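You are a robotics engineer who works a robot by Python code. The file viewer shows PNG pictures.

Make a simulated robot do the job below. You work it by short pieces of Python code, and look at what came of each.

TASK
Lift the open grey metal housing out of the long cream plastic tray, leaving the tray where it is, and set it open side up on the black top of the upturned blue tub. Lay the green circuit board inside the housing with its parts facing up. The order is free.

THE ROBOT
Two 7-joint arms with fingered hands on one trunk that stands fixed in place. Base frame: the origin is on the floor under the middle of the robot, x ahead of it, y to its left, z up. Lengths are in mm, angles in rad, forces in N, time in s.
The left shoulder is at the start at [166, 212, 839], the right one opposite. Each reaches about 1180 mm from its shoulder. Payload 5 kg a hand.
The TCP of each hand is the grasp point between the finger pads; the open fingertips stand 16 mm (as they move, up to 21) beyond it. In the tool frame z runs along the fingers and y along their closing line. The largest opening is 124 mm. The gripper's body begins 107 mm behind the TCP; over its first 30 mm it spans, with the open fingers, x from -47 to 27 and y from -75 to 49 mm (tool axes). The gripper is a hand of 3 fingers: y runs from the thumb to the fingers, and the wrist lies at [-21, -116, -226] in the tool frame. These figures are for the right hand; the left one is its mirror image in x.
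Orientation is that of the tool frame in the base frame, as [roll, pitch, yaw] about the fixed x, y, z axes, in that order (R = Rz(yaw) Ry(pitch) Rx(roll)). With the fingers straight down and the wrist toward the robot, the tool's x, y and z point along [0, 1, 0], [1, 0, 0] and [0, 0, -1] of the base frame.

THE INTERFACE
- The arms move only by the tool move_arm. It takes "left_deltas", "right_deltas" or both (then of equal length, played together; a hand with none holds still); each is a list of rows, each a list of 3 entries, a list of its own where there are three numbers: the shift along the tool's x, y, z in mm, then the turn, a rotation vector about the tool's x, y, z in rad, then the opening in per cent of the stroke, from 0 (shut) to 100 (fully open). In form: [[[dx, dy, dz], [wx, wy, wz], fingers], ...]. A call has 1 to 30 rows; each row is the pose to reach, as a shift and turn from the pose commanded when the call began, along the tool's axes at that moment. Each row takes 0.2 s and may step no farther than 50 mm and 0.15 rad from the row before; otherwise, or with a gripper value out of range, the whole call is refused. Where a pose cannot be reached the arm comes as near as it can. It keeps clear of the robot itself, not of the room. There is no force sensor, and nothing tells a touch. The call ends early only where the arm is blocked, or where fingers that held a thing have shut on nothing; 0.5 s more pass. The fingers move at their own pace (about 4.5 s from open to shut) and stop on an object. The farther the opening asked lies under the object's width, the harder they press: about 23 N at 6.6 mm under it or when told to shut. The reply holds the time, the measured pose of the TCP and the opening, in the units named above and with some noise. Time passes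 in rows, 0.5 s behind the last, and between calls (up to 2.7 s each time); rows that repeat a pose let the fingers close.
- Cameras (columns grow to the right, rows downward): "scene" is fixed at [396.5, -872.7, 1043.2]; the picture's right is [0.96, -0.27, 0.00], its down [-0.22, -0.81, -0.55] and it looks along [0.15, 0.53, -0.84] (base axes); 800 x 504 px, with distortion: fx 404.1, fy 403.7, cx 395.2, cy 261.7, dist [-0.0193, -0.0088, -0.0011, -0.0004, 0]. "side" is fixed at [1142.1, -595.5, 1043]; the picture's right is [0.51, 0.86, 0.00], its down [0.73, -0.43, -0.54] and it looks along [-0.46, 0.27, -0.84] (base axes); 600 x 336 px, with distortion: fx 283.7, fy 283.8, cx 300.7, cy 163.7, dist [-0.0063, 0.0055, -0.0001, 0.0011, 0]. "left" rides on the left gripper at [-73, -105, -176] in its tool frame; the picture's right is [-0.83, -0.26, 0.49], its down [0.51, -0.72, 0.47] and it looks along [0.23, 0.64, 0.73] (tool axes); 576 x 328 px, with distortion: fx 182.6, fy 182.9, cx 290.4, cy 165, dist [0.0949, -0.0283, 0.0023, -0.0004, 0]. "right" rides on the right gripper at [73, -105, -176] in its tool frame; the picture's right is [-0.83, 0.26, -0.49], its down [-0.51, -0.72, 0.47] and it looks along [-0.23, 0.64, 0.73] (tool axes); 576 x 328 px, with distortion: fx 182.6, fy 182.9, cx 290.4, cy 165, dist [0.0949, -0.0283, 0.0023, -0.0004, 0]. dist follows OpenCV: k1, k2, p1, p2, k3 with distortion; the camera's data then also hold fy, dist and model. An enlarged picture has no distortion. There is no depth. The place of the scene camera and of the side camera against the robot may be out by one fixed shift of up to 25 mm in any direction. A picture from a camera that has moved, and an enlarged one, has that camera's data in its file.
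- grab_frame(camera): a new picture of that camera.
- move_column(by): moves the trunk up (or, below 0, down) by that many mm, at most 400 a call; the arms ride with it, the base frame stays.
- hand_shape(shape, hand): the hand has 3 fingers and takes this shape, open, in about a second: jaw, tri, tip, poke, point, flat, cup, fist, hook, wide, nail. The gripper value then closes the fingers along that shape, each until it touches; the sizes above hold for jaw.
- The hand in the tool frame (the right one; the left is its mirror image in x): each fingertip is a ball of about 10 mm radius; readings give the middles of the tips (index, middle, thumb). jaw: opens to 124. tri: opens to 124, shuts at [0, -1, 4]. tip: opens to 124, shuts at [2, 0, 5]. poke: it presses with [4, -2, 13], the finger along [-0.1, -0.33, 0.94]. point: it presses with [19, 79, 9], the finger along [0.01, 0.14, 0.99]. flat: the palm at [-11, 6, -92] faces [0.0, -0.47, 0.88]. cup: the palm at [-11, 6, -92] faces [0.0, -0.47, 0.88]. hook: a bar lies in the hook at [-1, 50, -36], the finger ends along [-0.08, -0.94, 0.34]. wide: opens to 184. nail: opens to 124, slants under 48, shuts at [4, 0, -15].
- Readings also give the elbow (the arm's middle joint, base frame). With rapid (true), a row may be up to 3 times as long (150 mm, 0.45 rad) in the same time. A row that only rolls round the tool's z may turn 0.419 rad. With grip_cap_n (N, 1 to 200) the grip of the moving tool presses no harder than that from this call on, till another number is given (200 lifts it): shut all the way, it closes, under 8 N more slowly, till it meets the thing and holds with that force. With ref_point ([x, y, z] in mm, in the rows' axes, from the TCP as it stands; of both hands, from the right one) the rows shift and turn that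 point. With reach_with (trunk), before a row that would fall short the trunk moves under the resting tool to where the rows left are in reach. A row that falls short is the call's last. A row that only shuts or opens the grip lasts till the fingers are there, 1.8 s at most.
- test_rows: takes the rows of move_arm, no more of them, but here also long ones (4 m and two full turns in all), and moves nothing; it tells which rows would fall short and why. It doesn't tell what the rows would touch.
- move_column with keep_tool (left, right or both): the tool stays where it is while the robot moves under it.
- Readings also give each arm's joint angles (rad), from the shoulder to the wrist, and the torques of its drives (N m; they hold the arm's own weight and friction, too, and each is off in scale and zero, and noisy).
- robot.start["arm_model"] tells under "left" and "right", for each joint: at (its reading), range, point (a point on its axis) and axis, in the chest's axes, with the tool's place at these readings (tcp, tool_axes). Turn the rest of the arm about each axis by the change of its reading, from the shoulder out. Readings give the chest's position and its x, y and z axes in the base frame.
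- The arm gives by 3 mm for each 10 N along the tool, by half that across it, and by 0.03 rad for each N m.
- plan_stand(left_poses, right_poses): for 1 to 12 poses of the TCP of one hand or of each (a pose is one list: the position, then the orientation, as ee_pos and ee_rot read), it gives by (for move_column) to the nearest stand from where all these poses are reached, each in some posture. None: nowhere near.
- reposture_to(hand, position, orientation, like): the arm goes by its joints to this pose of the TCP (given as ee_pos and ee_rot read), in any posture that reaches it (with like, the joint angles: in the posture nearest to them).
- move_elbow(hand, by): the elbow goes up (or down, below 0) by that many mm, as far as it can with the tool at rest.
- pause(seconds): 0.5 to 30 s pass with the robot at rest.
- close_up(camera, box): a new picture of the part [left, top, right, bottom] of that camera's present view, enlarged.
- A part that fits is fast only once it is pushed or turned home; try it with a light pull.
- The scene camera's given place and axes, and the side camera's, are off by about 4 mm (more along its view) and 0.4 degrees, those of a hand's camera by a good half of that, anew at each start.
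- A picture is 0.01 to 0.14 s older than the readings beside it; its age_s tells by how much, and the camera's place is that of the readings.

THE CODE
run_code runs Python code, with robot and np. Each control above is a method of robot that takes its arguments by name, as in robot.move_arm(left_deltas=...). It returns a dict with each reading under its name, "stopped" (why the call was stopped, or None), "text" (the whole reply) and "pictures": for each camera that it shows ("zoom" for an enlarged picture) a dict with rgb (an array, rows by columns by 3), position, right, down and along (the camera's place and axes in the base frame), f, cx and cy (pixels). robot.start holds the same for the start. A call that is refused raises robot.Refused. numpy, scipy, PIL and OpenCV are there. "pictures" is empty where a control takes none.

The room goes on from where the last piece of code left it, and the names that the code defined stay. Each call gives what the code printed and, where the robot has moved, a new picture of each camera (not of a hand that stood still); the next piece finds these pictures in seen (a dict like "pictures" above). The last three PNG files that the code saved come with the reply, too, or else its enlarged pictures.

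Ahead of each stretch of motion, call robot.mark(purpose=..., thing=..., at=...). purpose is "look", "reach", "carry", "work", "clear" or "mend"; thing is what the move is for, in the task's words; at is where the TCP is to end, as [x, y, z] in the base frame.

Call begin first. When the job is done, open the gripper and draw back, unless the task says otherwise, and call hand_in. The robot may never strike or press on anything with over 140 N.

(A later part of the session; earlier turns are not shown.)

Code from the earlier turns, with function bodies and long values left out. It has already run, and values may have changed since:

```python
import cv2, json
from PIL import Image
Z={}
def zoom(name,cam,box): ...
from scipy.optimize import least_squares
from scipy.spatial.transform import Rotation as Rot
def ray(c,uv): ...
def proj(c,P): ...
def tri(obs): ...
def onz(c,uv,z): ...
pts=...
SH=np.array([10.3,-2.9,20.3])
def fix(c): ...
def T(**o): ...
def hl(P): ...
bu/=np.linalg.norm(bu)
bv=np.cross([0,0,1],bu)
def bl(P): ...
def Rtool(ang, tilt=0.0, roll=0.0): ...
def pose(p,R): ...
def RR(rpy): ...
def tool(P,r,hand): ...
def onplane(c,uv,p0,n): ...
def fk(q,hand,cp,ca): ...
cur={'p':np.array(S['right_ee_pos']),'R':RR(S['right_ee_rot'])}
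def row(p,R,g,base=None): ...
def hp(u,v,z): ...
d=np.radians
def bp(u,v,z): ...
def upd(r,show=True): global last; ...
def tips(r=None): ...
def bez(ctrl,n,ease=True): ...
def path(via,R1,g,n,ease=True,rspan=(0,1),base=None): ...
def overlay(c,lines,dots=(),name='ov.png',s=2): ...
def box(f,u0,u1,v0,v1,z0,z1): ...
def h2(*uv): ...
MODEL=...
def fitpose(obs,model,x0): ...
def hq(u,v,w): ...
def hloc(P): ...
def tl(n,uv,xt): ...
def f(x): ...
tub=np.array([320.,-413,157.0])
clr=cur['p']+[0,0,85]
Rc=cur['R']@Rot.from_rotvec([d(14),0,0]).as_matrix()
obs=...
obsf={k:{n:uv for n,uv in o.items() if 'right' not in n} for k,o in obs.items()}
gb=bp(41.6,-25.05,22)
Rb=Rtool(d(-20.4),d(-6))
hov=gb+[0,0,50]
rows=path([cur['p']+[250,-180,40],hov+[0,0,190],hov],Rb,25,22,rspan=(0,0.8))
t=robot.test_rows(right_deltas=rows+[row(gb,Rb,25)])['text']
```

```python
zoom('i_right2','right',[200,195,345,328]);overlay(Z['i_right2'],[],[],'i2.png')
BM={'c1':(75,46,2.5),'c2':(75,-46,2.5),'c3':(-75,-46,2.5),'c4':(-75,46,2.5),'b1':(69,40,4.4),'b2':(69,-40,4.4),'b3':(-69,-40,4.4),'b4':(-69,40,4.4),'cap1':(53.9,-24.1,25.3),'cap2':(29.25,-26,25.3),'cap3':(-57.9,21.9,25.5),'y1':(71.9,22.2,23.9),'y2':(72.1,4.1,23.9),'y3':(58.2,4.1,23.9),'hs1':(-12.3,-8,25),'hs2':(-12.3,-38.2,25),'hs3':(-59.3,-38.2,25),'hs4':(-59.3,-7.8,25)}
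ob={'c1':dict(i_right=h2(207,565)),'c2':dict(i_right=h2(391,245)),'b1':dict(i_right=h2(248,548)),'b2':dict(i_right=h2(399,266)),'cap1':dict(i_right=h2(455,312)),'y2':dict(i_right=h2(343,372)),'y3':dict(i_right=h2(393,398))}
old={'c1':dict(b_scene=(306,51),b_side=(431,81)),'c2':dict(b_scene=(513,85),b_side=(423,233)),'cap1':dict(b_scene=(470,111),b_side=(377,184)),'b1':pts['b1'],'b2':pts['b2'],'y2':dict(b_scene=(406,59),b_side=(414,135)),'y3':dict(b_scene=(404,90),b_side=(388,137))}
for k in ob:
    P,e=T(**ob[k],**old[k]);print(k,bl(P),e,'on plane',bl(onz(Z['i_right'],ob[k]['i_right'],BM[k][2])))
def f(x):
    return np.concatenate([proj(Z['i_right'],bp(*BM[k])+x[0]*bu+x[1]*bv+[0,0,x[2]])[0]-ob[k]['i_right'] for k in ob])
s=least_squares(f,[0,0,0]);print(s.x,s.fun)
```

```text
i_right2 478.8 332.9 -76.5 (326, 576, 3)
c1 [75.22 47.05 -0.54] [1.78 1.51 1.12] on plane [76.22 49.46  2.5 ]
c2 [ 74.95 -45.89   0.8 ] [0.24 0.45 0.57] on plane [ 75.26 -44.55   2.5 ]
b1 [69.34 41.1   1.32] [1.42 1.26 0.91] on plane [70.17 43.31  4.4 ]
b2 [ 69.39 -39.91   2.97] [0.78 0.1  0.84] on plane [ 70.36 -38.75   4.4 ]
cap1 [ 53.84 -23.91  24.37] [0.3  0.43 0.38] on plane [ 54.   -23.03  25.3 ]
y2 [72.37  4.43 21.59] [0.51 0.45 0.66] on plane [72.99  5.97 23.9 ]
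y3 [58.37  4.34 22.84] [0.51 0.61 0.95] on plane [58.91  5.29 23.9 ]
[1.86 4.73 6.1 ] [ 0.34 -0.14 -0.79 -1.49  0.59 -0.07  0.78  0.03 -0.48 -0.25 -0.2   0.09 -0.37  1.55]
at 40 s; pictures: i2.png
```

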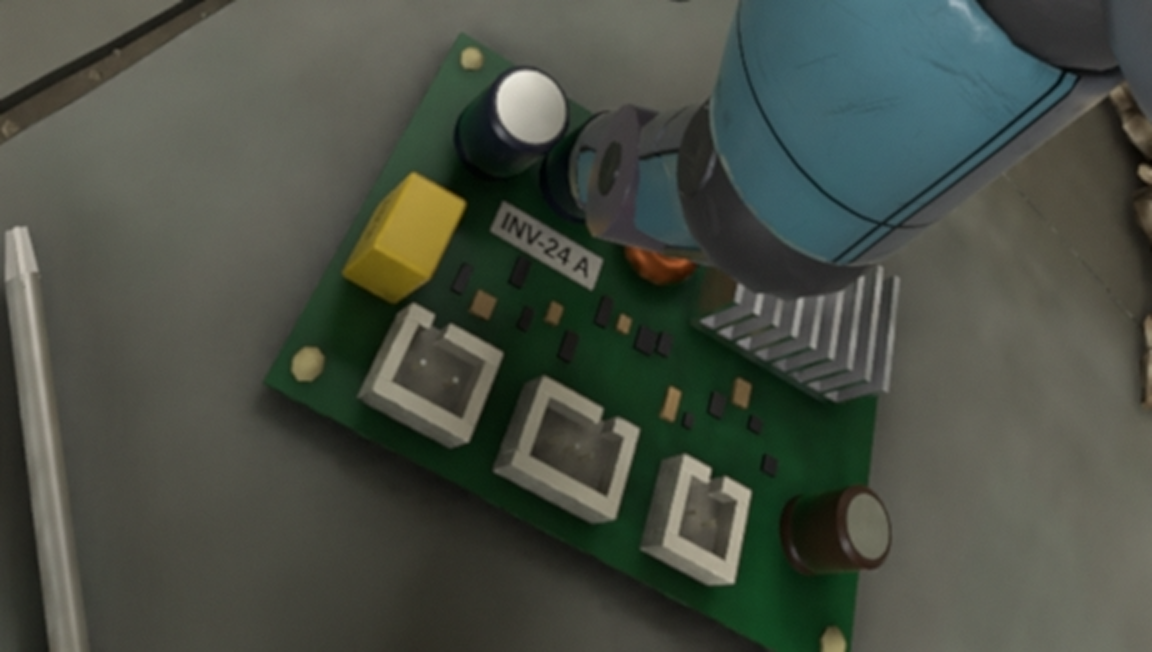

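```python
print('screw2 head',T(b_scene=(160,340),b_side=(218,27)),'\nscrew2 tip',T(b_scene=(199,342),b_side=(222,52)),'\nscrew1 tip',T(b_scene=(141,286),b_side=(255,8)))
zoom('fl_scene','scene',[400,380,600,504]);zoom('fl_side','side',[150,195,260,275])
Z['fl_right']=robot.grab_frame(camera='right')['pictures']['right']
def rect(c,x0,x1,y0,y1,z=0,res=1.0):
    c=fix(c);xs=np.arange(x0,x1,res);ys=np.arange(y1,y0,-res);X,Y=np.meshgrid(xs,ys)
    uv=proj(c,np.stack([X.ravel(),Y.ravel(),np.full(X.size,z)],1)).astype(np.float32)
    return cv2.remap(np.ascontiguousarray(c['rgb']),uv[:,0].reshape(X.shape),uv[:,1].reshape(X.shape),cv2.INTER_CUBIC)
ims=[rect(Z[n],440,880,-920,-500,0,0.8) for n in ('fl_scene','fl_side','fl_right')]
Image.fromarray(np.hstack(ims)).save('rect.png')
```

```text
screw2 head (array([ 494.5 , -723.67,    0.08]), array([0.48, 0.48])) 
screw2 tip (array([ 510.05, -727.83,   -2.59]), array([0.09, 0.09])) 
screw1 tip (array([ 493.15, -700.87,   -0.96]), array([0.1, 0.1]))
fl_scene 1586.7 -19.1 -465.8 (506, 800, 3)
fl_side 1172.8 696.8 -129.6 (332, 600, 3)
at 40 s; pictures: rect.png
```

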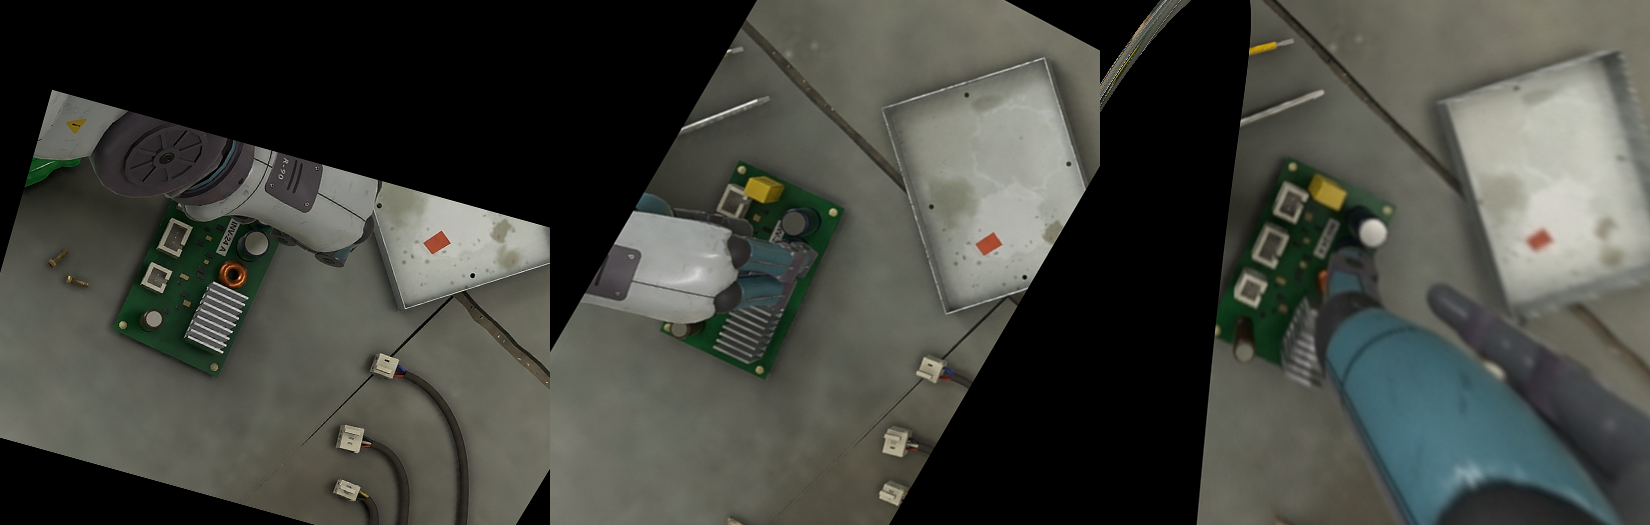

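```python
tracks=[]  # (name, obs, zprior)
for k,o in pts.items(): tracks.append([k,dict(o),None])
TD={t[0]:t for t in tracks}
TD['b1'][1]['i_right2']=h2(307.5,364);TD['b2'][1]['i_right2']=h2(471,58);TD['b4'][1]['i_right2']=h2(833,643)
def add(n,o,z=None): tracks.append([n,o,z])
add('c1',dict(b_scene=(306,51),b_side=(431,81),i_right2=h2(264,382)))
add('c2',dict(b_scene=(513,85),b_side=(423,233),i_right2=h2(463,34)))
add('cap1',dict(b_scene=(470,111),b_side=(377,184),i_right2=h2(531,106)))
add('cap2',dict(b_scene=(472,171),b_side=(332,191)))
add('cap3',dict(b_scene=(342,372),b_side=(182,124),i_right2=h2(868,527)))
add('y2',dict(b_scene=(406,59),b_side=(414,135),i_right2=h2(413,172)))
add('y3',dict(b_scene=(404,90),b_side=(388,137),i_right2=h2(466,200)))
add('hs4',dict(b_scene=(415,389),b_side=(174,174),i_right2=h2(887,391)))
add('s2h',dict(b_scene=(160,340),b_side=(218,27)),3.3)
add('s2t',dict(b_scene=(199,342),b_side=(222,52)),1.5)
add('s1t',dict(b_scene=(141,286),b_side=(255,8)),1.5)
add('skirt',dict(h_scene0=(75,304),h_side0=(235,36),h_left0=(438,301),h_right=(168,315)),1.0)
def unrect(n,u,v): return tuple(proj(fix(Z[n]),np.array([440+u*0.8,-500-v*0.8,0]))[0])
add('red',dict(fl_scene=unrect('fl_scene',437,242),fl_side=unrect('fl_side',989-550,244),fl_right=unrect('fl_right',1540-1100,240)),1.0)
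add('lidh1',dict(fl_scene=unrect('fl_scene',379.5,205.5),fl_side=unrect('fl_side',931-550,206.5)),1.0)
add('lidh2',dict(fl_scene=unrect('fl_scene',472.5,275),fl_side=unrect('fl_side',1025-550,277)),1.0)
for k,o in obs.items():
    if len(o)>1: add('e'+k,o)
for k,o in {'A':dict(p_scene=h2(714,548),p_right=h2(440,370)),'B':dict(p_scene=h2(1119,706),p_right=h2(516,205),p_left=h2(402,104)),'Dbot':dict(p_scene=h2(626,794),p_left=h2(716,322),p_right=h2(639,544)),'T1':dict(p_scene=h2(910,634),p_right=h2(499,273)),'T2':dict(p_scene=h2(883,801),p_left=h2(680,150)),'hole2':dict(p_scene=h2(994,791),p_right=h2(516,290))}.items(): add('p'+k,o)
TD['A'][1]['a_right']=h2(575,157);TD['D'][1]['a_right']=h2(429,427);TD['T2'][1]['a_right']=h2(577,502);TD['T1'][1]['a_right']=h2(651,275)
camidx={'scene':0,'side':1,'right':2,'left':3}
def kind(n): return [k for k in camidx if k in n][0]
def adj(n,x):
    c=dict(Z[n]);i=camidx[kind(n)];e=x[3+6*i:9+6*i]
    A=np.stack([c['right'],c['down'],c['along']],1)
    c['position']=np.array(c['position'])+A@e[:3]-(x[:3] if i<2 else 0)
    A=A@Rot.from_rotvec(e[3:]).as_matrix();c['right'],c['down'],c['along']=A.T
    return c
idx_tip=tips()[0]
def F(x):
    names={n for t in tracks for n in t[1]}|{'i_right'};C={n:adj(n,x) for n in names};res=[]
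    def e(n,P,uv,s=0.5):
        c=C[n];return list((proj(c,P)[0]-uv)*((P-c['position'])@c['along'])/c['f']/s)
    for j,(nm,o,z) in enumerate(tracks):
        P=x[27+3*j:30+3*j]
        for n,uv in o.items(): res+=e(n,P,uv,0.5 if kind(n) in('scene','side') else 1.0)
        if z is not None: res.append((P[2]-z)/1.0)
    res+=e('i_right',idx_tip,h2(595,177))
    for i in range(4):
        s=1 if i<2 else .6;res+=list(x[3+6*i:6+6*i]/(np.array([2.5,2.5,5])*s))+list(x[6+6*i:9+6*i]/(0.005*s))
    return np.array(res)
x0=np.r_[SH,np.zeros(24),np.concatenate([T(**t[1])[0] for t in tracks])]
s=least_squares(F,x0,loss='soft_l1',x_scale='jac');XB=s.x
print(XB[:3],np.sqrt(np.mean(s.fun**2)))
for k,i in camidx.items(): print(k,XB[3+6*i:6+6*i],np.degrees(XB[6+6*i:9+6*i]))
PB={t[0]:XB[27+3*j:30+3*j] for j,t in enumerate(tracks)}
for k in ('b1','b2','b3','b4','c1','c2','cap1','cap2','cap3','y2','hs4','s2h','s2t','red','lidh1'): print(k,PB[k],bl(PB[k]))
for k in ('tub','eA','eB','eC','eD','eT1','eT2'): print(k,PB[k])
```

```text
[11.69 -1.01 17.11] 0.6525882772128568
scene [-0.21  0.28 -1.92] [0.18 0.04 0.18]
side [0.53 0.19 0.58] [ 0.1   0.05 -0.15]
right [0.31 2.37 3.36] [0.44 0.19 0.07]
left [ 0.09 -0.42 -2.03] [ 0.02  0.05 -0.09]
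b1 [ 594.32 -634.58    6.78] [68.99 41.4   6.78]
b2 [ 667.04 -668.41    6.84] [ 68.81 -38.8    6.84]
b3 [ 608.93 -794.04    6.82] [-69.61 -38.79   6.82]
b4 [ 535.95 -760.02    7.13] [-69.37  41.73   7.13]
c1 [ 591.5  -626.95    5.35] [74.74 47.16  5.35]
c2 [ 674.95 -665.66    4.63] [ 74.62 -44.83   4.63]
cap1 [ 646.24 -675.5    27.96] [ 53.65 -22.91  27.96]
cap2 [ 637.59 -698.72   28.01] [ 28.94 -24.8   28.01]
cap3 [ 557.14 -757.77   28.25] [-58.43  23.44  28.25]
y2 [ 628.35 -647.08   26.08] [71.93  5.26 26.08]
hs4 [ 583.52 -771.41   27.9 ] [-59.73  -6.24  27.9 ]
s2h [ 493.06 -723.3     3.11] [-54.03  96.06   3.11]
s2t [ 508.69 -727.48    0.61] [-51.27  80.13   0.61]
red [ 789.46 -693.96    1.46] [  97.01 -160.64    1.46]
lidh1 [ 743.04 -664.4     1.59] [ 104.35 -106.11    1.59]
tub [ 318.59 -413.81  162.85]
eA [ 243.19 -343.76  205.12]
eB [ 406.8  -356.84  206.09]
eC [ 396.87 -485.44  205.45]
eD [ 231.76 -470.84  205.33]
eT1 [ 324.11 -357.43  206.22]
eT2 [ 315.   -472.44  206.51]
at 40 s; pictures: none, as the robot has not moved
```

```python
def fix(c):
    p=np.array(c['position'])
    if np.linalg.norm(p-[396.5,-872.7,1043.2])<1: k='scene'
    elif np.linalg.norm(p-[1142.1,-595.5,1043])<1: k='side'
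    elif np.linalg.norm(p[:2]-[733,-89])<8: k='left'
    else: k='right'
    Z['tmp_'+k]=c;return adj('tmp_'+k,XB)
bc=np.mean([PB[k] for k in ('b1','b2','b3','b4')],0)
bu=PB['b1']-PB['b4']+PB['b2']-PB['b3'];bu[2]=0;bu/=np.linalg.norm(bu);bv=np.cross([0,0,1],bu)
mid=(PB['cap1']+PB['cap2'])/2;mid[2]=19.8
Rb=Rtool(d(-20.4),d(-7))
gb=mid-Rb@[0.8,-0.4,4.6]
robot.mark(purpose='reach',thing='green circuit board',at=[float(a) for a in gb])
r=upd(robot.move_arm(right_deltas=path([gb+[0,0,20],gb],Rb,22,8)));print(gb,[bl(p) for p in tips()],bl(mid))
zoom('j_right','right',[225,140,365,280]);zoom('j_side','side',[170,185,246,250])
```

```text
stopped None t 42.2
  right_ee_pos [642.1, -686.2, 25.6]
  right_ee_rot [3.021, 0.003, 1.216]
  right_opening 28.0
  right_fingertips [[2.2, 23.5, 4.7], [-12.9, -3.7, -56.7], [-0.2, -25.2, 2.5]]
  right_joint angles [0.67, 0.887, -0.279, 1.199, 0.393, -0.26, 0.737]
  right_joint torques [10.53, 31.29, 9.41, 7.04, 0.05, 0.78, 0.02]
  right_elbow [154.9, -576.9, 500.0]
  chest position [157.7, -0.0, 826.7]
  trunk travel left (down, up) [0.0, 563.0]
[ 641.48 -687.8    24.41] [array([ 46.61, -48.61,  23.75]), array([ 28.99, -15.52,  81.48]), array([40.34, -0.35, 20.09])] [ 41.62 -25.18  19.8 ]
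j_right 439.0 277.2 59.7 (326, 576, 3)
j_side 1444.9 773.2 -108.8 (332, 600, 3)
at 42 s; pictures: scene, right, side, 169_zoom.png, 170_zoom.png
```

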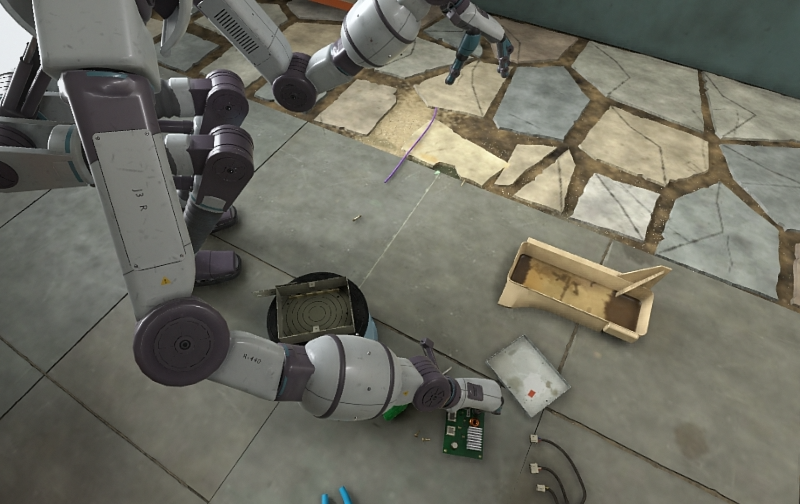

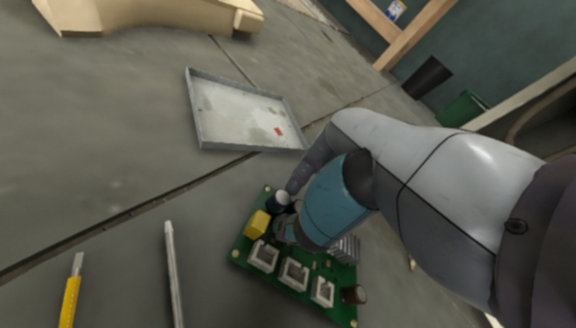

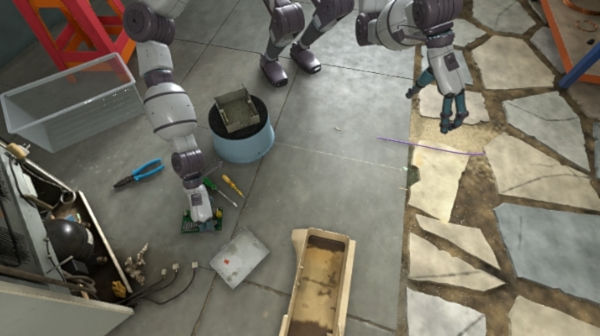

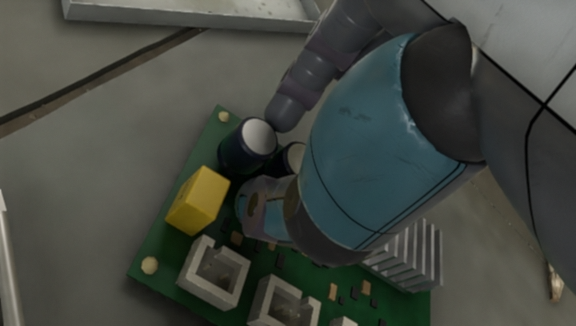

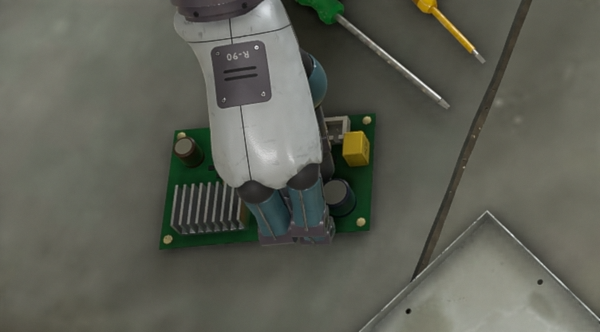

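```python
Rb=Rtool(d(-20.4),d(-5.5))
g3=cur['p']-1.5*bu+[0,0,0.3]
r=upd(robot.move_arm(right_deltas=[row(g3,Rb,22),row(g3,Rb,0)],grip_cap_n=20));print([bl(p) for p in tips()])
zoom('k_right','right',[225,140,365,280])
if 8<r['right_opening']<24 and not r['stopped']:
    robot.mark(purpose='carry',thing='green circuit board',at=[359.,-442.,189.])
    r=upd(robot.move_arm(right_deltas=path([cur['p']+[0,0,25]],cur['R'],0,6)));print([bl(p) for p in tips()])
    zoom('m_right','right',[210,160,375,328]);zoom('m_side','side',[165,185,241,250]);zoom('m_scene','scene',[425,375,520,475])
    for n in ('m_right','m_side','m_scene'): overlay(Z[n],[],tips(),n+'.png')
```

```text
stopped None t 44.0
  right_ee_pos [641.0, -686.2, 25.2]
  right_ee_rot [3.044, -0.005, 1.206]
  right_opening 9.7
  right_fingertips [[2.7, 11.2, 5.0], [-12.7, -4.2, -64.5], [-0.2, -15.6, 3.1]]
  right_joint angles [0.682, 0.901, -0.305, 1.194, 0.428, -0.271, 0.738]
  right_joint torques [12.66, 33.72, 10.99, 7.05, -0.13, 1.18, -0.04]
  right_elbow [156.3, -579.4, 508.0]
  chest position [157.9, -0.2, 826.6]
  trunk travel left (down, up) [0.0, 563.0]
[array([ 45.58, -35.39,  21.33]), array([ 28.34, -14.44,  88.92]), array([40.82, -8.8 , 20.59])]
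k_right 439.0 277.2 59.7 (326, 576, 3)
stopped None t 45.7
  right_ee_pos [640.8, -687.1, 47.4]
  right_ee_rot [3.042, -0.005, 1.208]
  right_opening 9.8
  right_fingertips [[4.5, 11.6, 5.4], [-13.4, -2.8, -72.5], [-0.2, -15.6, 3.1]]
  right_joint angles [0.641, 0.934, -0.269, 1.265, 0.431, -0.307, 0.756]
  right_joint torques [12.12, 34.31, 12.28, 8.07, -0.01, 1.19, 0.06]
  right_elbow [149.6, -588.4, 519.8]
  chest position [158.0, -0.3, 826.6]
  trunk travel left (down, up) [0.0, 563.0]
[array([ 46.53, -35.89,  43.2 ]), array([ 26.72, -15.18, 119.19]), array([39.89, -9.  , 42.76])]
m_right 375.4 283.7 10.2 (326, 576, 3)
m_side 1444.9 798.8 -108.8 (332, 600, 3)
m_scene 2001.3 13.7 -563.5 (506, 800, 3)
at 46 s; pictures: scene, right, side, m_right.png, m_side.png, m_scene.png
```

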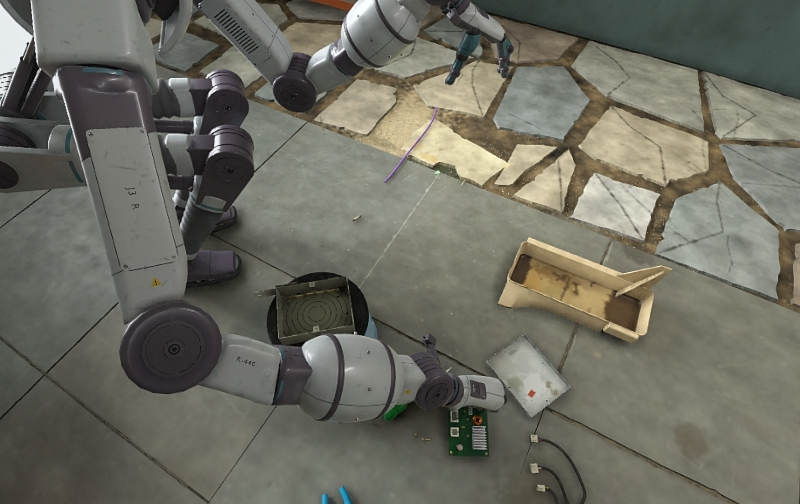

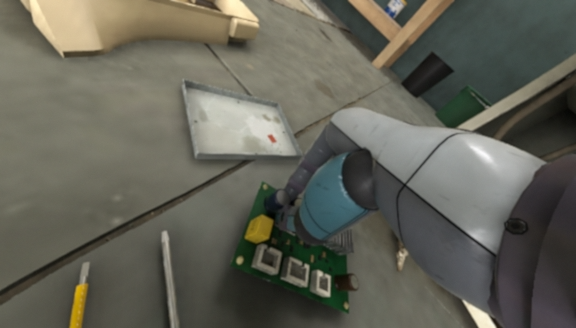

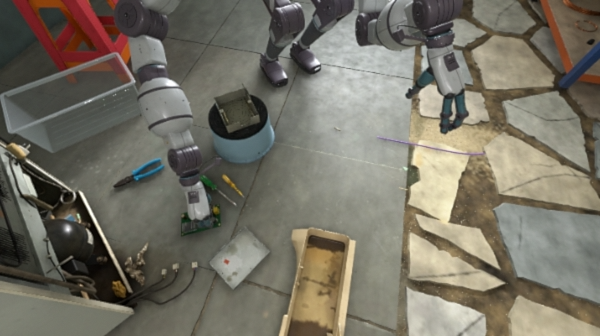

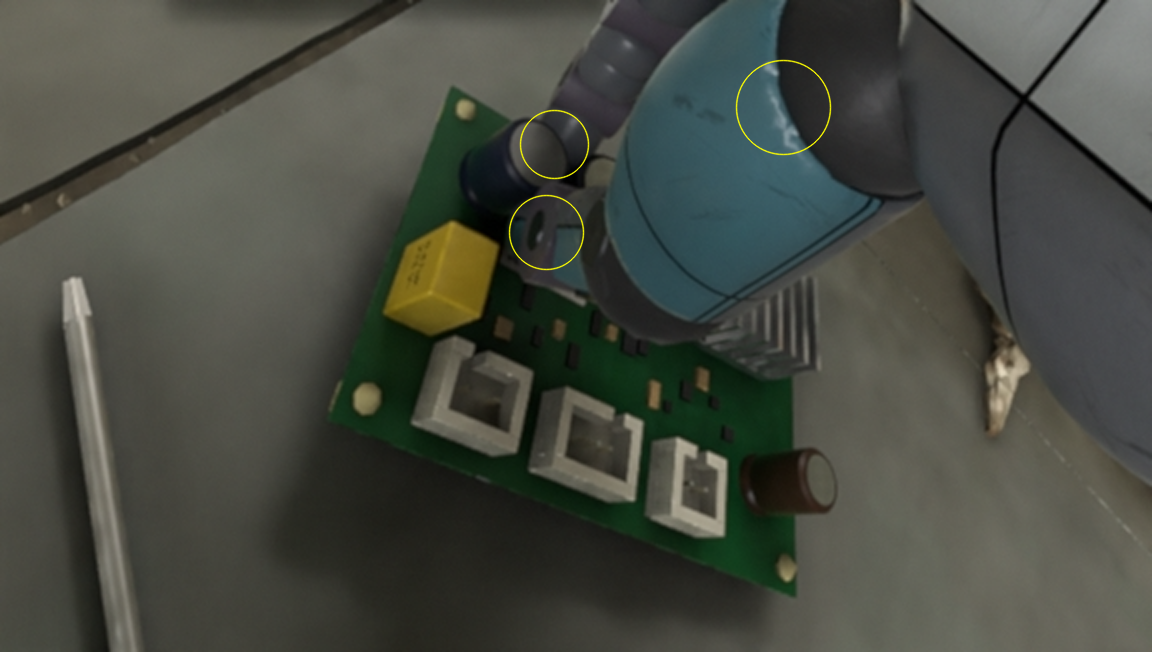

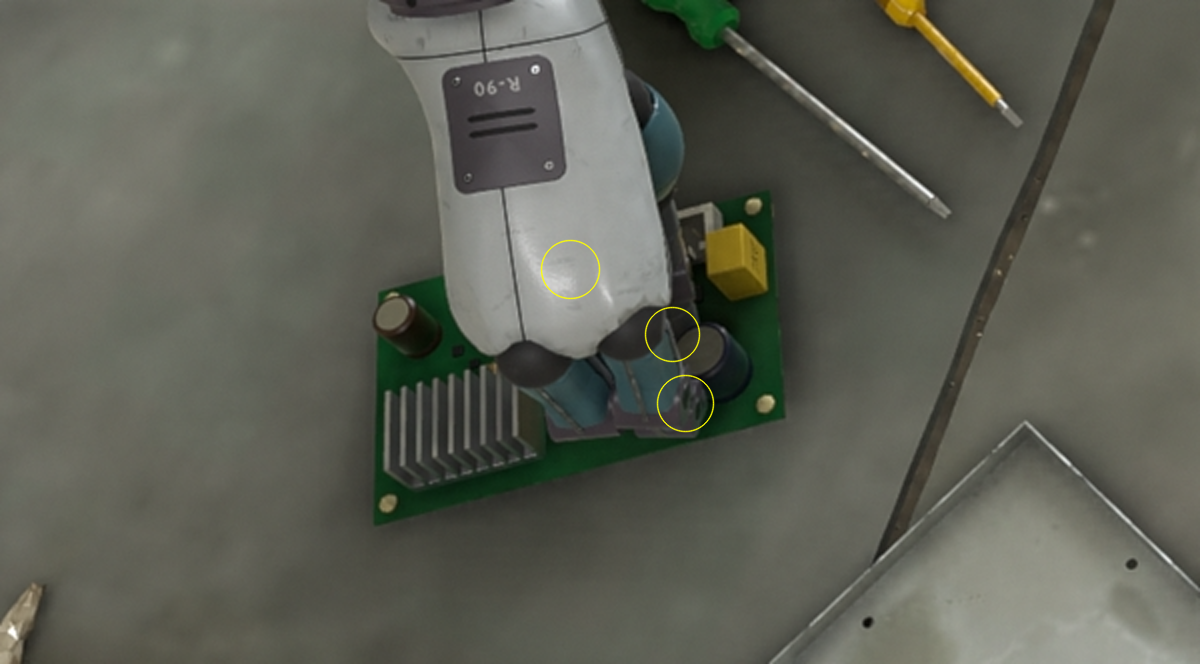

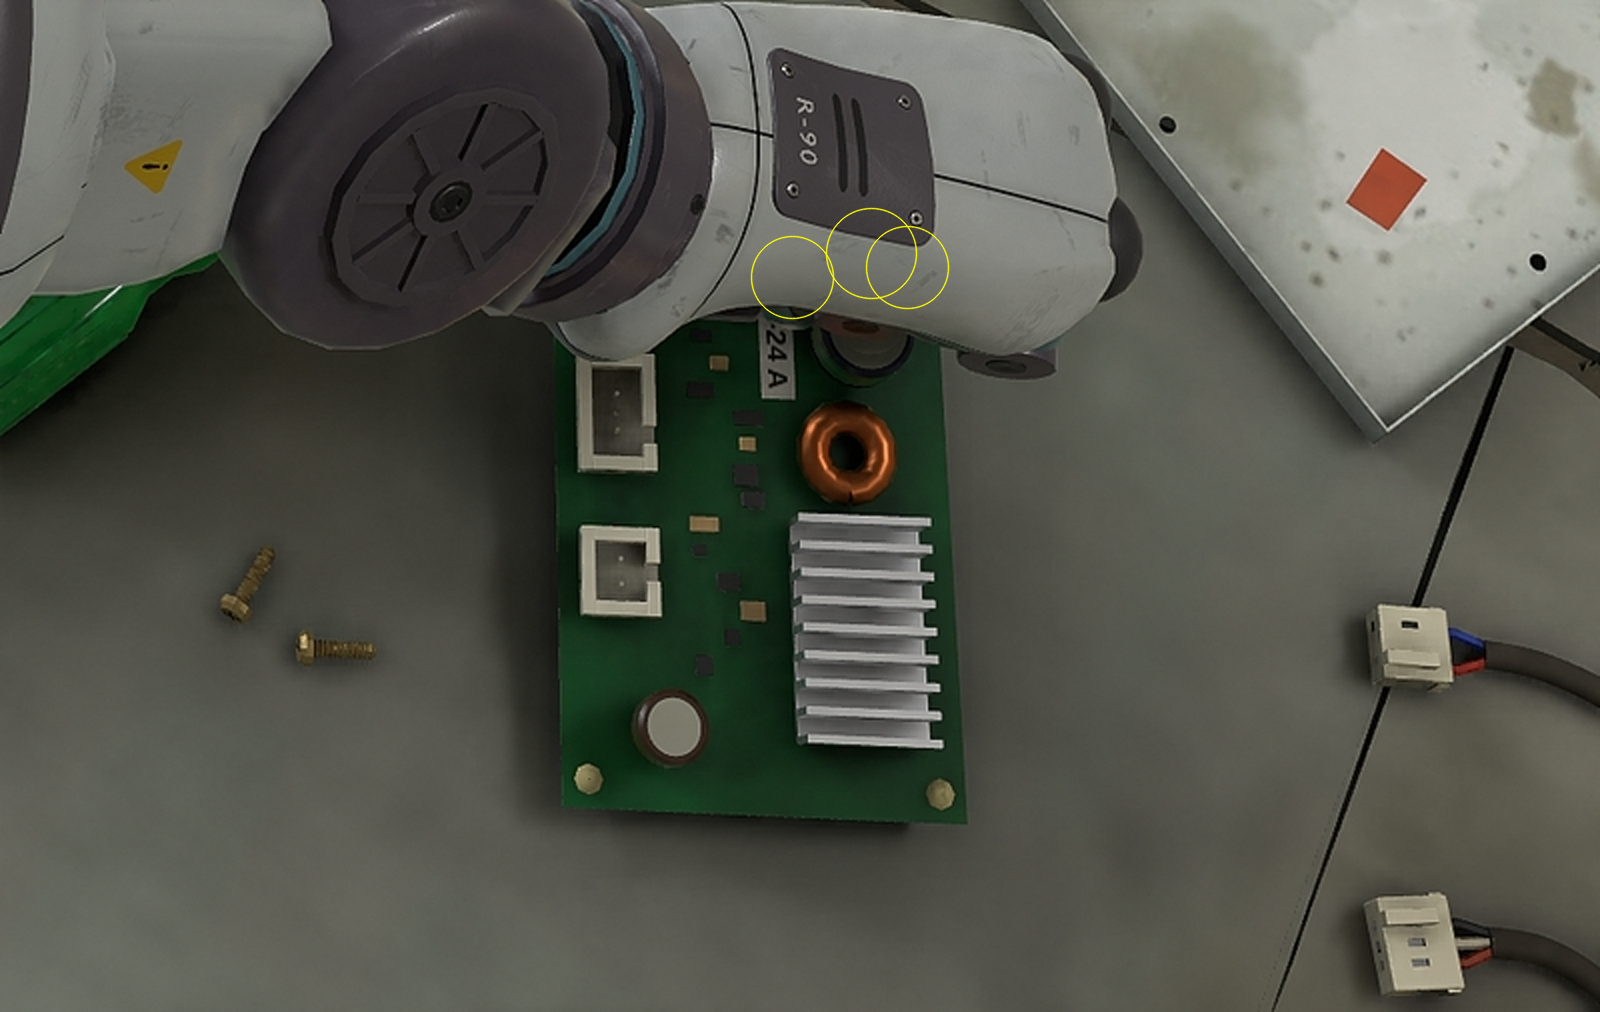

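```python
BM={k:tuple(bl(PB[k])) for k in ('b1','b2','b3','b4','cap1','cap2','cap3','y2','y3','hs4')}
BM.update({'c1':(75,46,5),'c2':(75,-46,5),'c3':(-75,-46,5),'c4':(-75,46,5)})
ob={
 'b1':dict(m_right=h2(367,399),m_side=h2(753,205)),
 'b2':dict(m_right=h2(465,109),m_side=h2(766,404)),
 'b3':dict(m_side=h2(388,503),m_scene=h2(941,795)),
 'b4':dict(m_right=h2(786,568),m_scene=h2(588,779)),
 'c1':dict(m_right=h2(328,421),m_side=h2(770,191)),
 'c2':dict(m_right=h2(453,86),m_side=h2(785,417)),
 'c3':dict(m_side=h2(374,525),m_scene=h2(967,824)),
 'c4':dict(m_right=h2(797,598),m_scene=h2(562,805),m_side=h2(379,291)),
 'cap3':dict(m_right=h2(820,482),m_scene=h2(673,727),m_side=h2(392,315)),
}
Bp,BR=fitpose(ob,BM,[600,-714,15,0,0,d(65)])
def bq(u,v,w): return Bp+BR@np.array([u,v,w])
def bloc(P): return BR.T@(P-Bp)
print([bq(u,v,0) for u,v in ((69,40),(69,-40),(-69,-40),(-69,40))])
print([bloc(p) for p in tips()])
overlay(Z['k_right'],box(bp,-75,75,-46,46,3.4,5),[],'k.png')
```

```text
fit [ 606.1  -715.51   17.84] [-2.24 -7.09 72.4 ] rms 0.578995163647601
[array([ 588.77, -637.97,   24.81]), array([ 664.85, -662.52,   27.91]), array([ 623.44, -793.05,   10.88]), array([ 547.36, -768.51,    7.77])]
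[array([ 44.23, -37.55,  18.6 ]), array([ 36.72, -17.54,  96.95]), array([ 41.03, -10.05,  19.63])]
at 46 s; pictures: k.png
```

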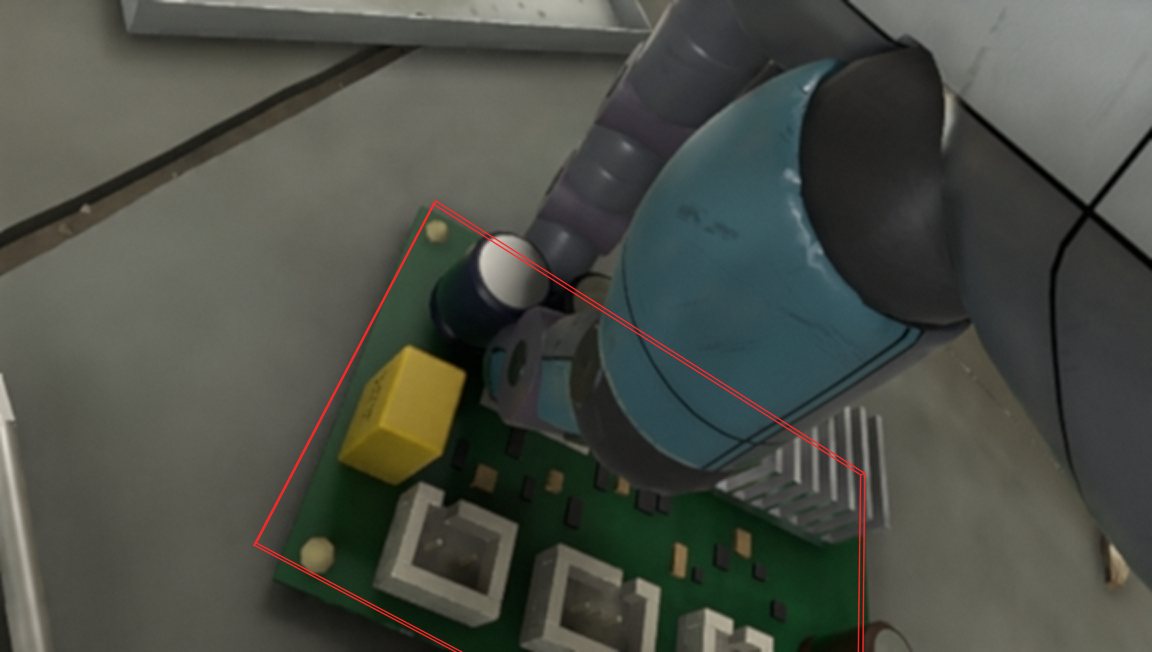

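```python
rr=robot.close_up(camera='right',box=[210,160,375,328]);Z['n_right']=rr['pictures']['zoom'];print(rr.get('time'),rr.keys())
def track(n0,n1,uvs,w=21):
    a=cv2.cvtColor(Z[n0]['rgb'],cv2.COLOR_RGB2GRAY);b=cv2.cvtColor(Z[n1]['rgb'],cv2.COLOR_RGB2GRAY)
    p,st,er=cv2.calcOpticalFlowPyrLK(a,b,np.array(uvs,np.float32).reshape(-1,1,2),None,winSize=(w,w),maxLevel=2)
    return p.reshape(-1,2)
ks=['b1','b2','b4','cap3'];u0=[ob[k]['m_right'] for k in ks]
print(track('m_right','n_right',u0)-u0)
# housing with adjusted cameras
zoom('h2_scene','scene',[265,265,370,355]);zoom('h2_side','side',[205,80,272,142])
overlay(Z['h2_scene'],[],[],'h2a.png');overlay(Z['h2_side'],[],[],'h2b.png')
```

```text
None dict_keys(['stopped', 'text', '2.06 times; it has an f, cx and cy of its own', 'pictures'])
[[ 0.01 -0.  ]
 [ 0.03  0.13]
 [-0.11 -0.03]
 [-0.18  0.25]]
h2_scene 2259.2 835.7 -18.7 (506, 800, 3)
h2_side 1515.2 632.7 447.5 (332, 600, 3)
at 46 s; pictures: h2a.png, h2b.png
```

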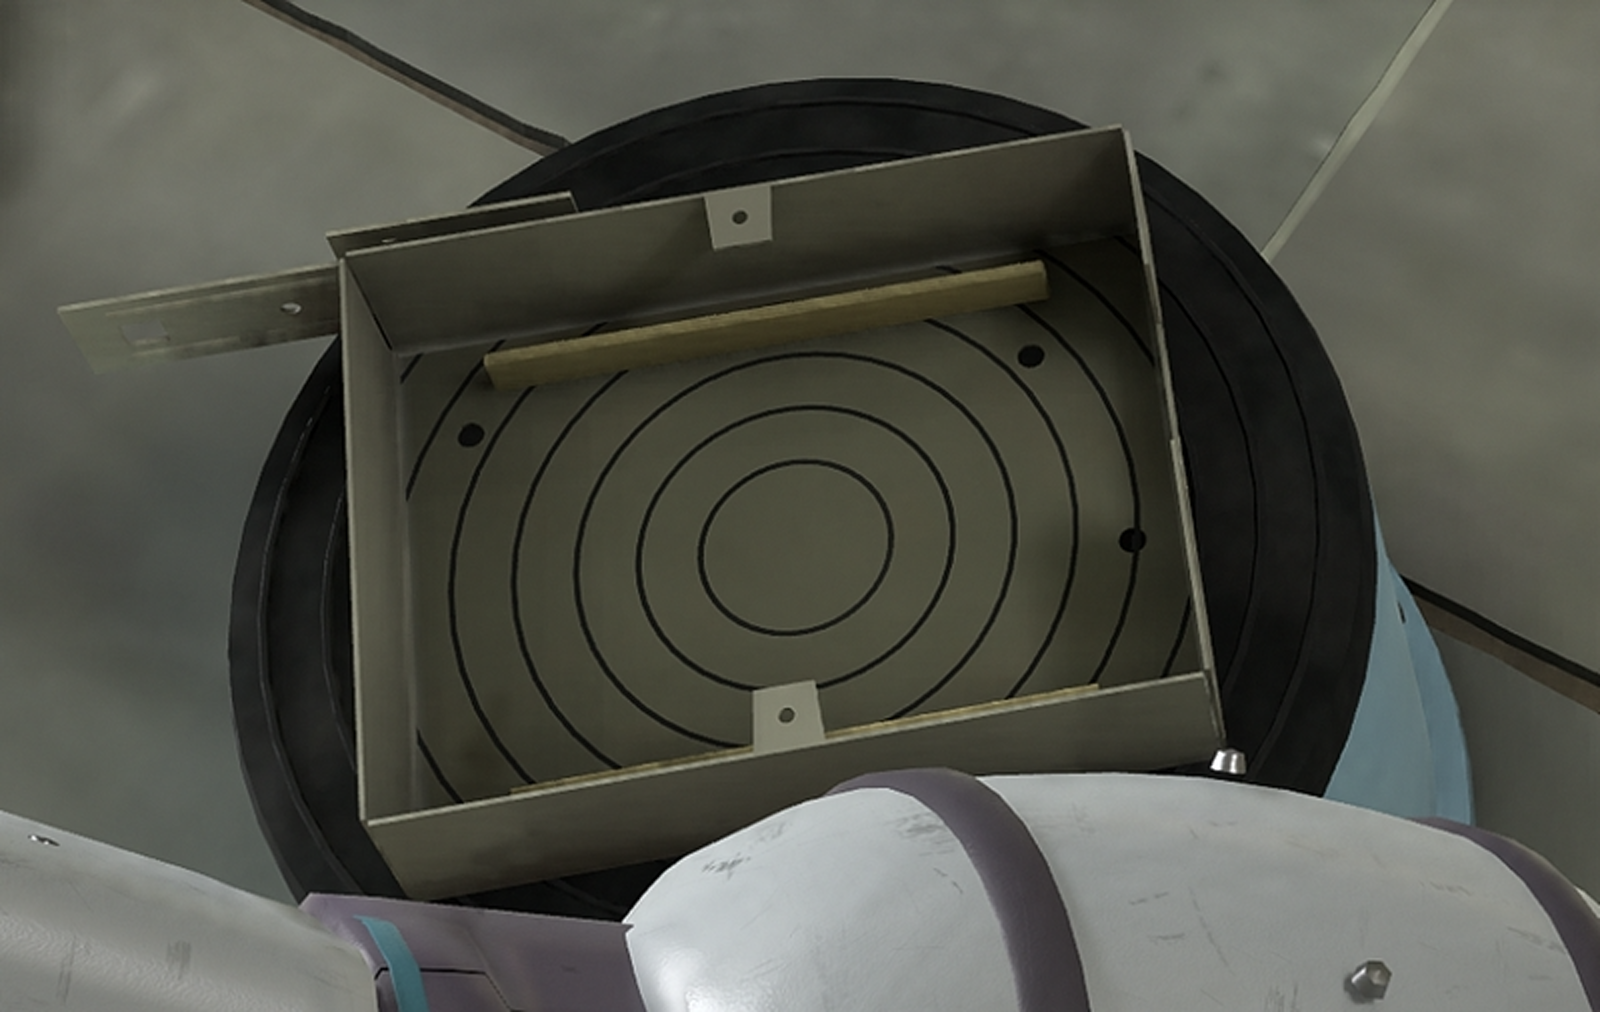

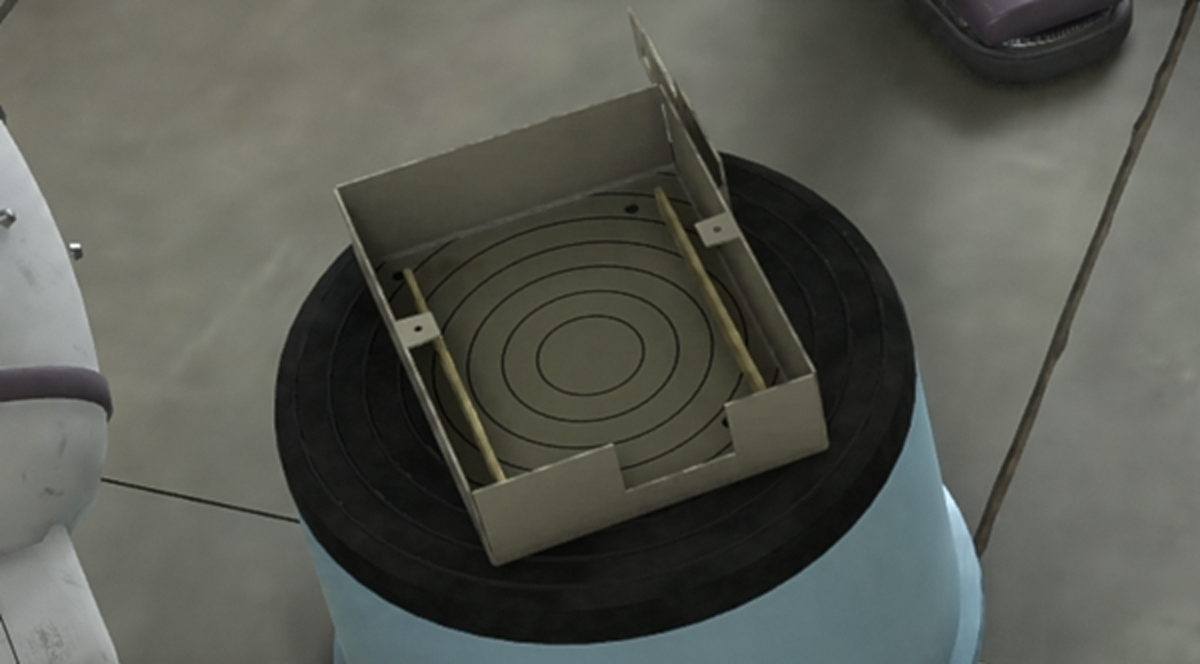

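```python
obs={
 'A':dict(h2_scene=h2(344,256),h2_side=h2(660,85)),
 'B':dict(h2_scene=h2(1125,126),h2_side=h2(815,372)),
 'C':dict(h2_scene=h2(1209,672),h2_side=h2(471,493)),
 'D':dict(h2_scene=h2(364,824),h2_side=h2(335,188)),
 'Cbot':dict(h2_side=h2(495,567)),
 'Bbot':dict(h2_side=h2(829,447)),
 'T1':dict(h2_scene=h2(740,217),h2_side=h2(717,229)),
 'T2':dict(h2_scene=h2(786,715),h2_side=h2(418,329)),
 'hole1':dict(h2_scene=h2(470,434),h2_side=h2(632,208)),
 'hole2':dict(h2_scene=h2(1031,356)),
 'hole3':dict(h2_scene=h2(1132,540)),
}
Hp,HR=fitpose(obs,MODEL,[320,-410,160,0,0,0])
hyaw=np.arctan2(HR[1,0],HR[0,0]);HR=Rot.from_euler('z',hyaw).as_matrix()
print('rails',hloc(T(h2_scene=h2(485,358),h2_side=h2(658,188))[0]),hloc(T(h2_scene=h2(511,792),h2_side=h2(407,270))[0]))
print('rail ends',[hloc(onz(fix(Z[n]),h2(*uv),Hp[2]+13)) for n,uv in (('h2_scene',(1045,265)),('h2_scene',(1096,689)),('h2_side',(500,478)),('h2_side',(762,388)))])
relR=cur['R'].T@BR;relp=cur['R'].T@(Bp-cur['p'])
R4=HR@relR.T;p4=hq(0,1,1)-R4@relp;print(p4,R4)
above=p4+[0,0,68]
rows=path([cur['p']+[0,0,230],above+[60,-50,80],above],R4,0,30,rspan=(0.05,0.9))
t=robot.test_rows(right_deltas=rows)['text'];print(t);print(robot.test_rows(right_deltas=rows[::2]+[row(p4,R4,0)])['text'])
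for rw in rows[::2]:
    p=cur['p']+cur['R']@rw[0];R=cur['R']@Rot.from_rotvec(rw[1]).as_matrix()
    C=np.array([p+R@(relp+relR@np.array([u,v,0])) for u in (-75,0,75) for v in (-46,46)])
    print(p,C[:,2].min().round(),np.linalg.norm(C[:,:2]-tub[:2],axis=1).min().round())
```

```text
fit [ 319.51 -413.98  163.7 ] [ 0.3  -0.13 -4.61] rms 0.4269850381666189
rails [-59.8   50.53  13.31] [-59.47 -50.61  13.65]
rail ends [array([60.15, 50.63, 13.  ]), array([ 58.82, -50.46,  13.  ]), array([ 54.3 , -50.82,  13.  ]), array([54.68, 50.4 , 13.  ])]
[ 358.35 -441.61  188.41] [[ 0.98 -0.12 -0.13]
 [-0.13 -0.99 -0.05]
 [-0.12  0.07 -0.99]]
every row is in reach
right fingertips at the last pose, as now bent (base frame): [[359.0, -454.0, 253.0], [354.0, -434.0, 331.0], [359.0, -428.0, 254.0]]
every row is in reach
right fingertips at the last pose, as now bent (base frame): [[359.0, -454.0, 185.0], [354.0, -434.0, 263.0], [359.0, -428.0, 186.0]]
[ 640.8  -687.1    49.08] 8.0 343.0
[ 640.5  -686.84   61.86] 21.0 342.0
[ 638.65 -685.21   85.53] 45.0 340.0
[ 633.12 -680.35  117.65] 79.0 334.0
[ 621.54 -670.19  154.87] 118.0 322.0
[ 602.35 -653.35  192.86] 158.0 302.0
[ 575.68 -629.99  227.3 ] 194.0 260.0
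[ 543.28 -601.64  255.19] 224.0 207.0
[ 507.67 -570.53  275.08] 246.0 146.0
[ 471.41 -538.93  286.66] 259.0 87.0
[ 436.94 -508.99  290.21] 264.0 37.0
[ 406.6  -482.75  286.52] 262.0 28.0
[ 382.63 -462.17  277.23] 254.0 37.0
[ 366.77 -448.68  265.78] 242.0 41.0
[ 359.26 -442.37  257.61] 234.0 45.0
at 46 s; pictures: scene, side
```

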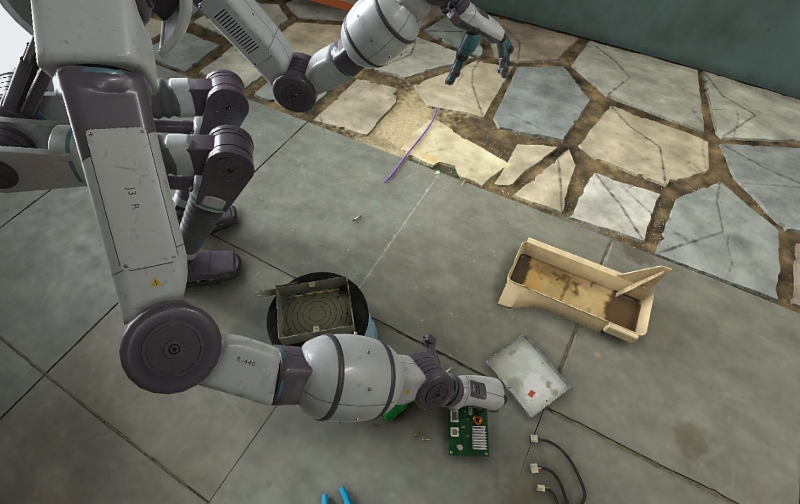

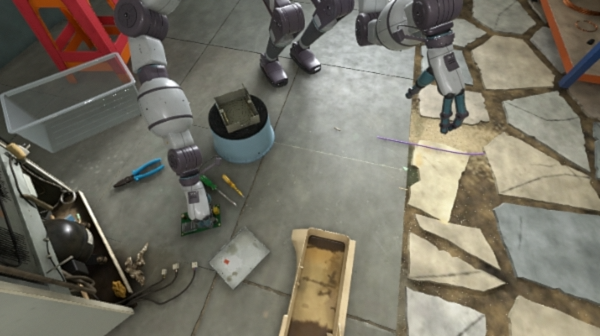

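```python
robot.mark(purpose='carry',thing='green circuit board',at=[float(a) for a in p4])
r=upd(robot.move_arm(right_deltas=rows));print(above)
Bp=cur['p']+cur['R']@relp;BR=cur['R']@relR
zoom('o_right','right',[210,160,375,328]);zoom('o_side','side',[195,70,275,142]);zoom('o_scene','scene',[260,250,375,355])
for n in ('o_right','o_side','o_scene'): overlay(Z[n],box(bq,-75,75,-46,46,5,5),[],n+'.png')
```

```text
stopped None t 52.3
  right_ee_pos [356.8, -443.6, 257.4]
  right_ee_rot [3.069, 0.12, -0.124]
  right_opening 9.0
  right_fingertips [[4.7, 11.1, 5.1], [-13.4, -2.8, -72.5], [2.3, -15.0, 2.5]]
  right_joint angles [0.239, 0.216, 0.173, 2.382, -0.466, -1.944, 1.457]
  right_joint torques [-4.41, 8.51, 3.36, 15.57, -1.33, 0.16, 0.07]
  right_elbow [-57.7, -323.9, 407.3]
  chest position [157.9, -0.2, 826.7]
  trunk travel left (down, up) [0.0, 563.0]
[ 358.35 -441.61  256.41]
o_right 375.4 283.7 10.2 (326, 576, 3)
o_side 1305.2 602.9 431.5 (332, 600, 3)
o_scene 1936.5 773.3 56.1 (506, 800, 3)
at 52 s; pictures: scene, right, side, o_right.png, o_side.png, o_scene.png
```

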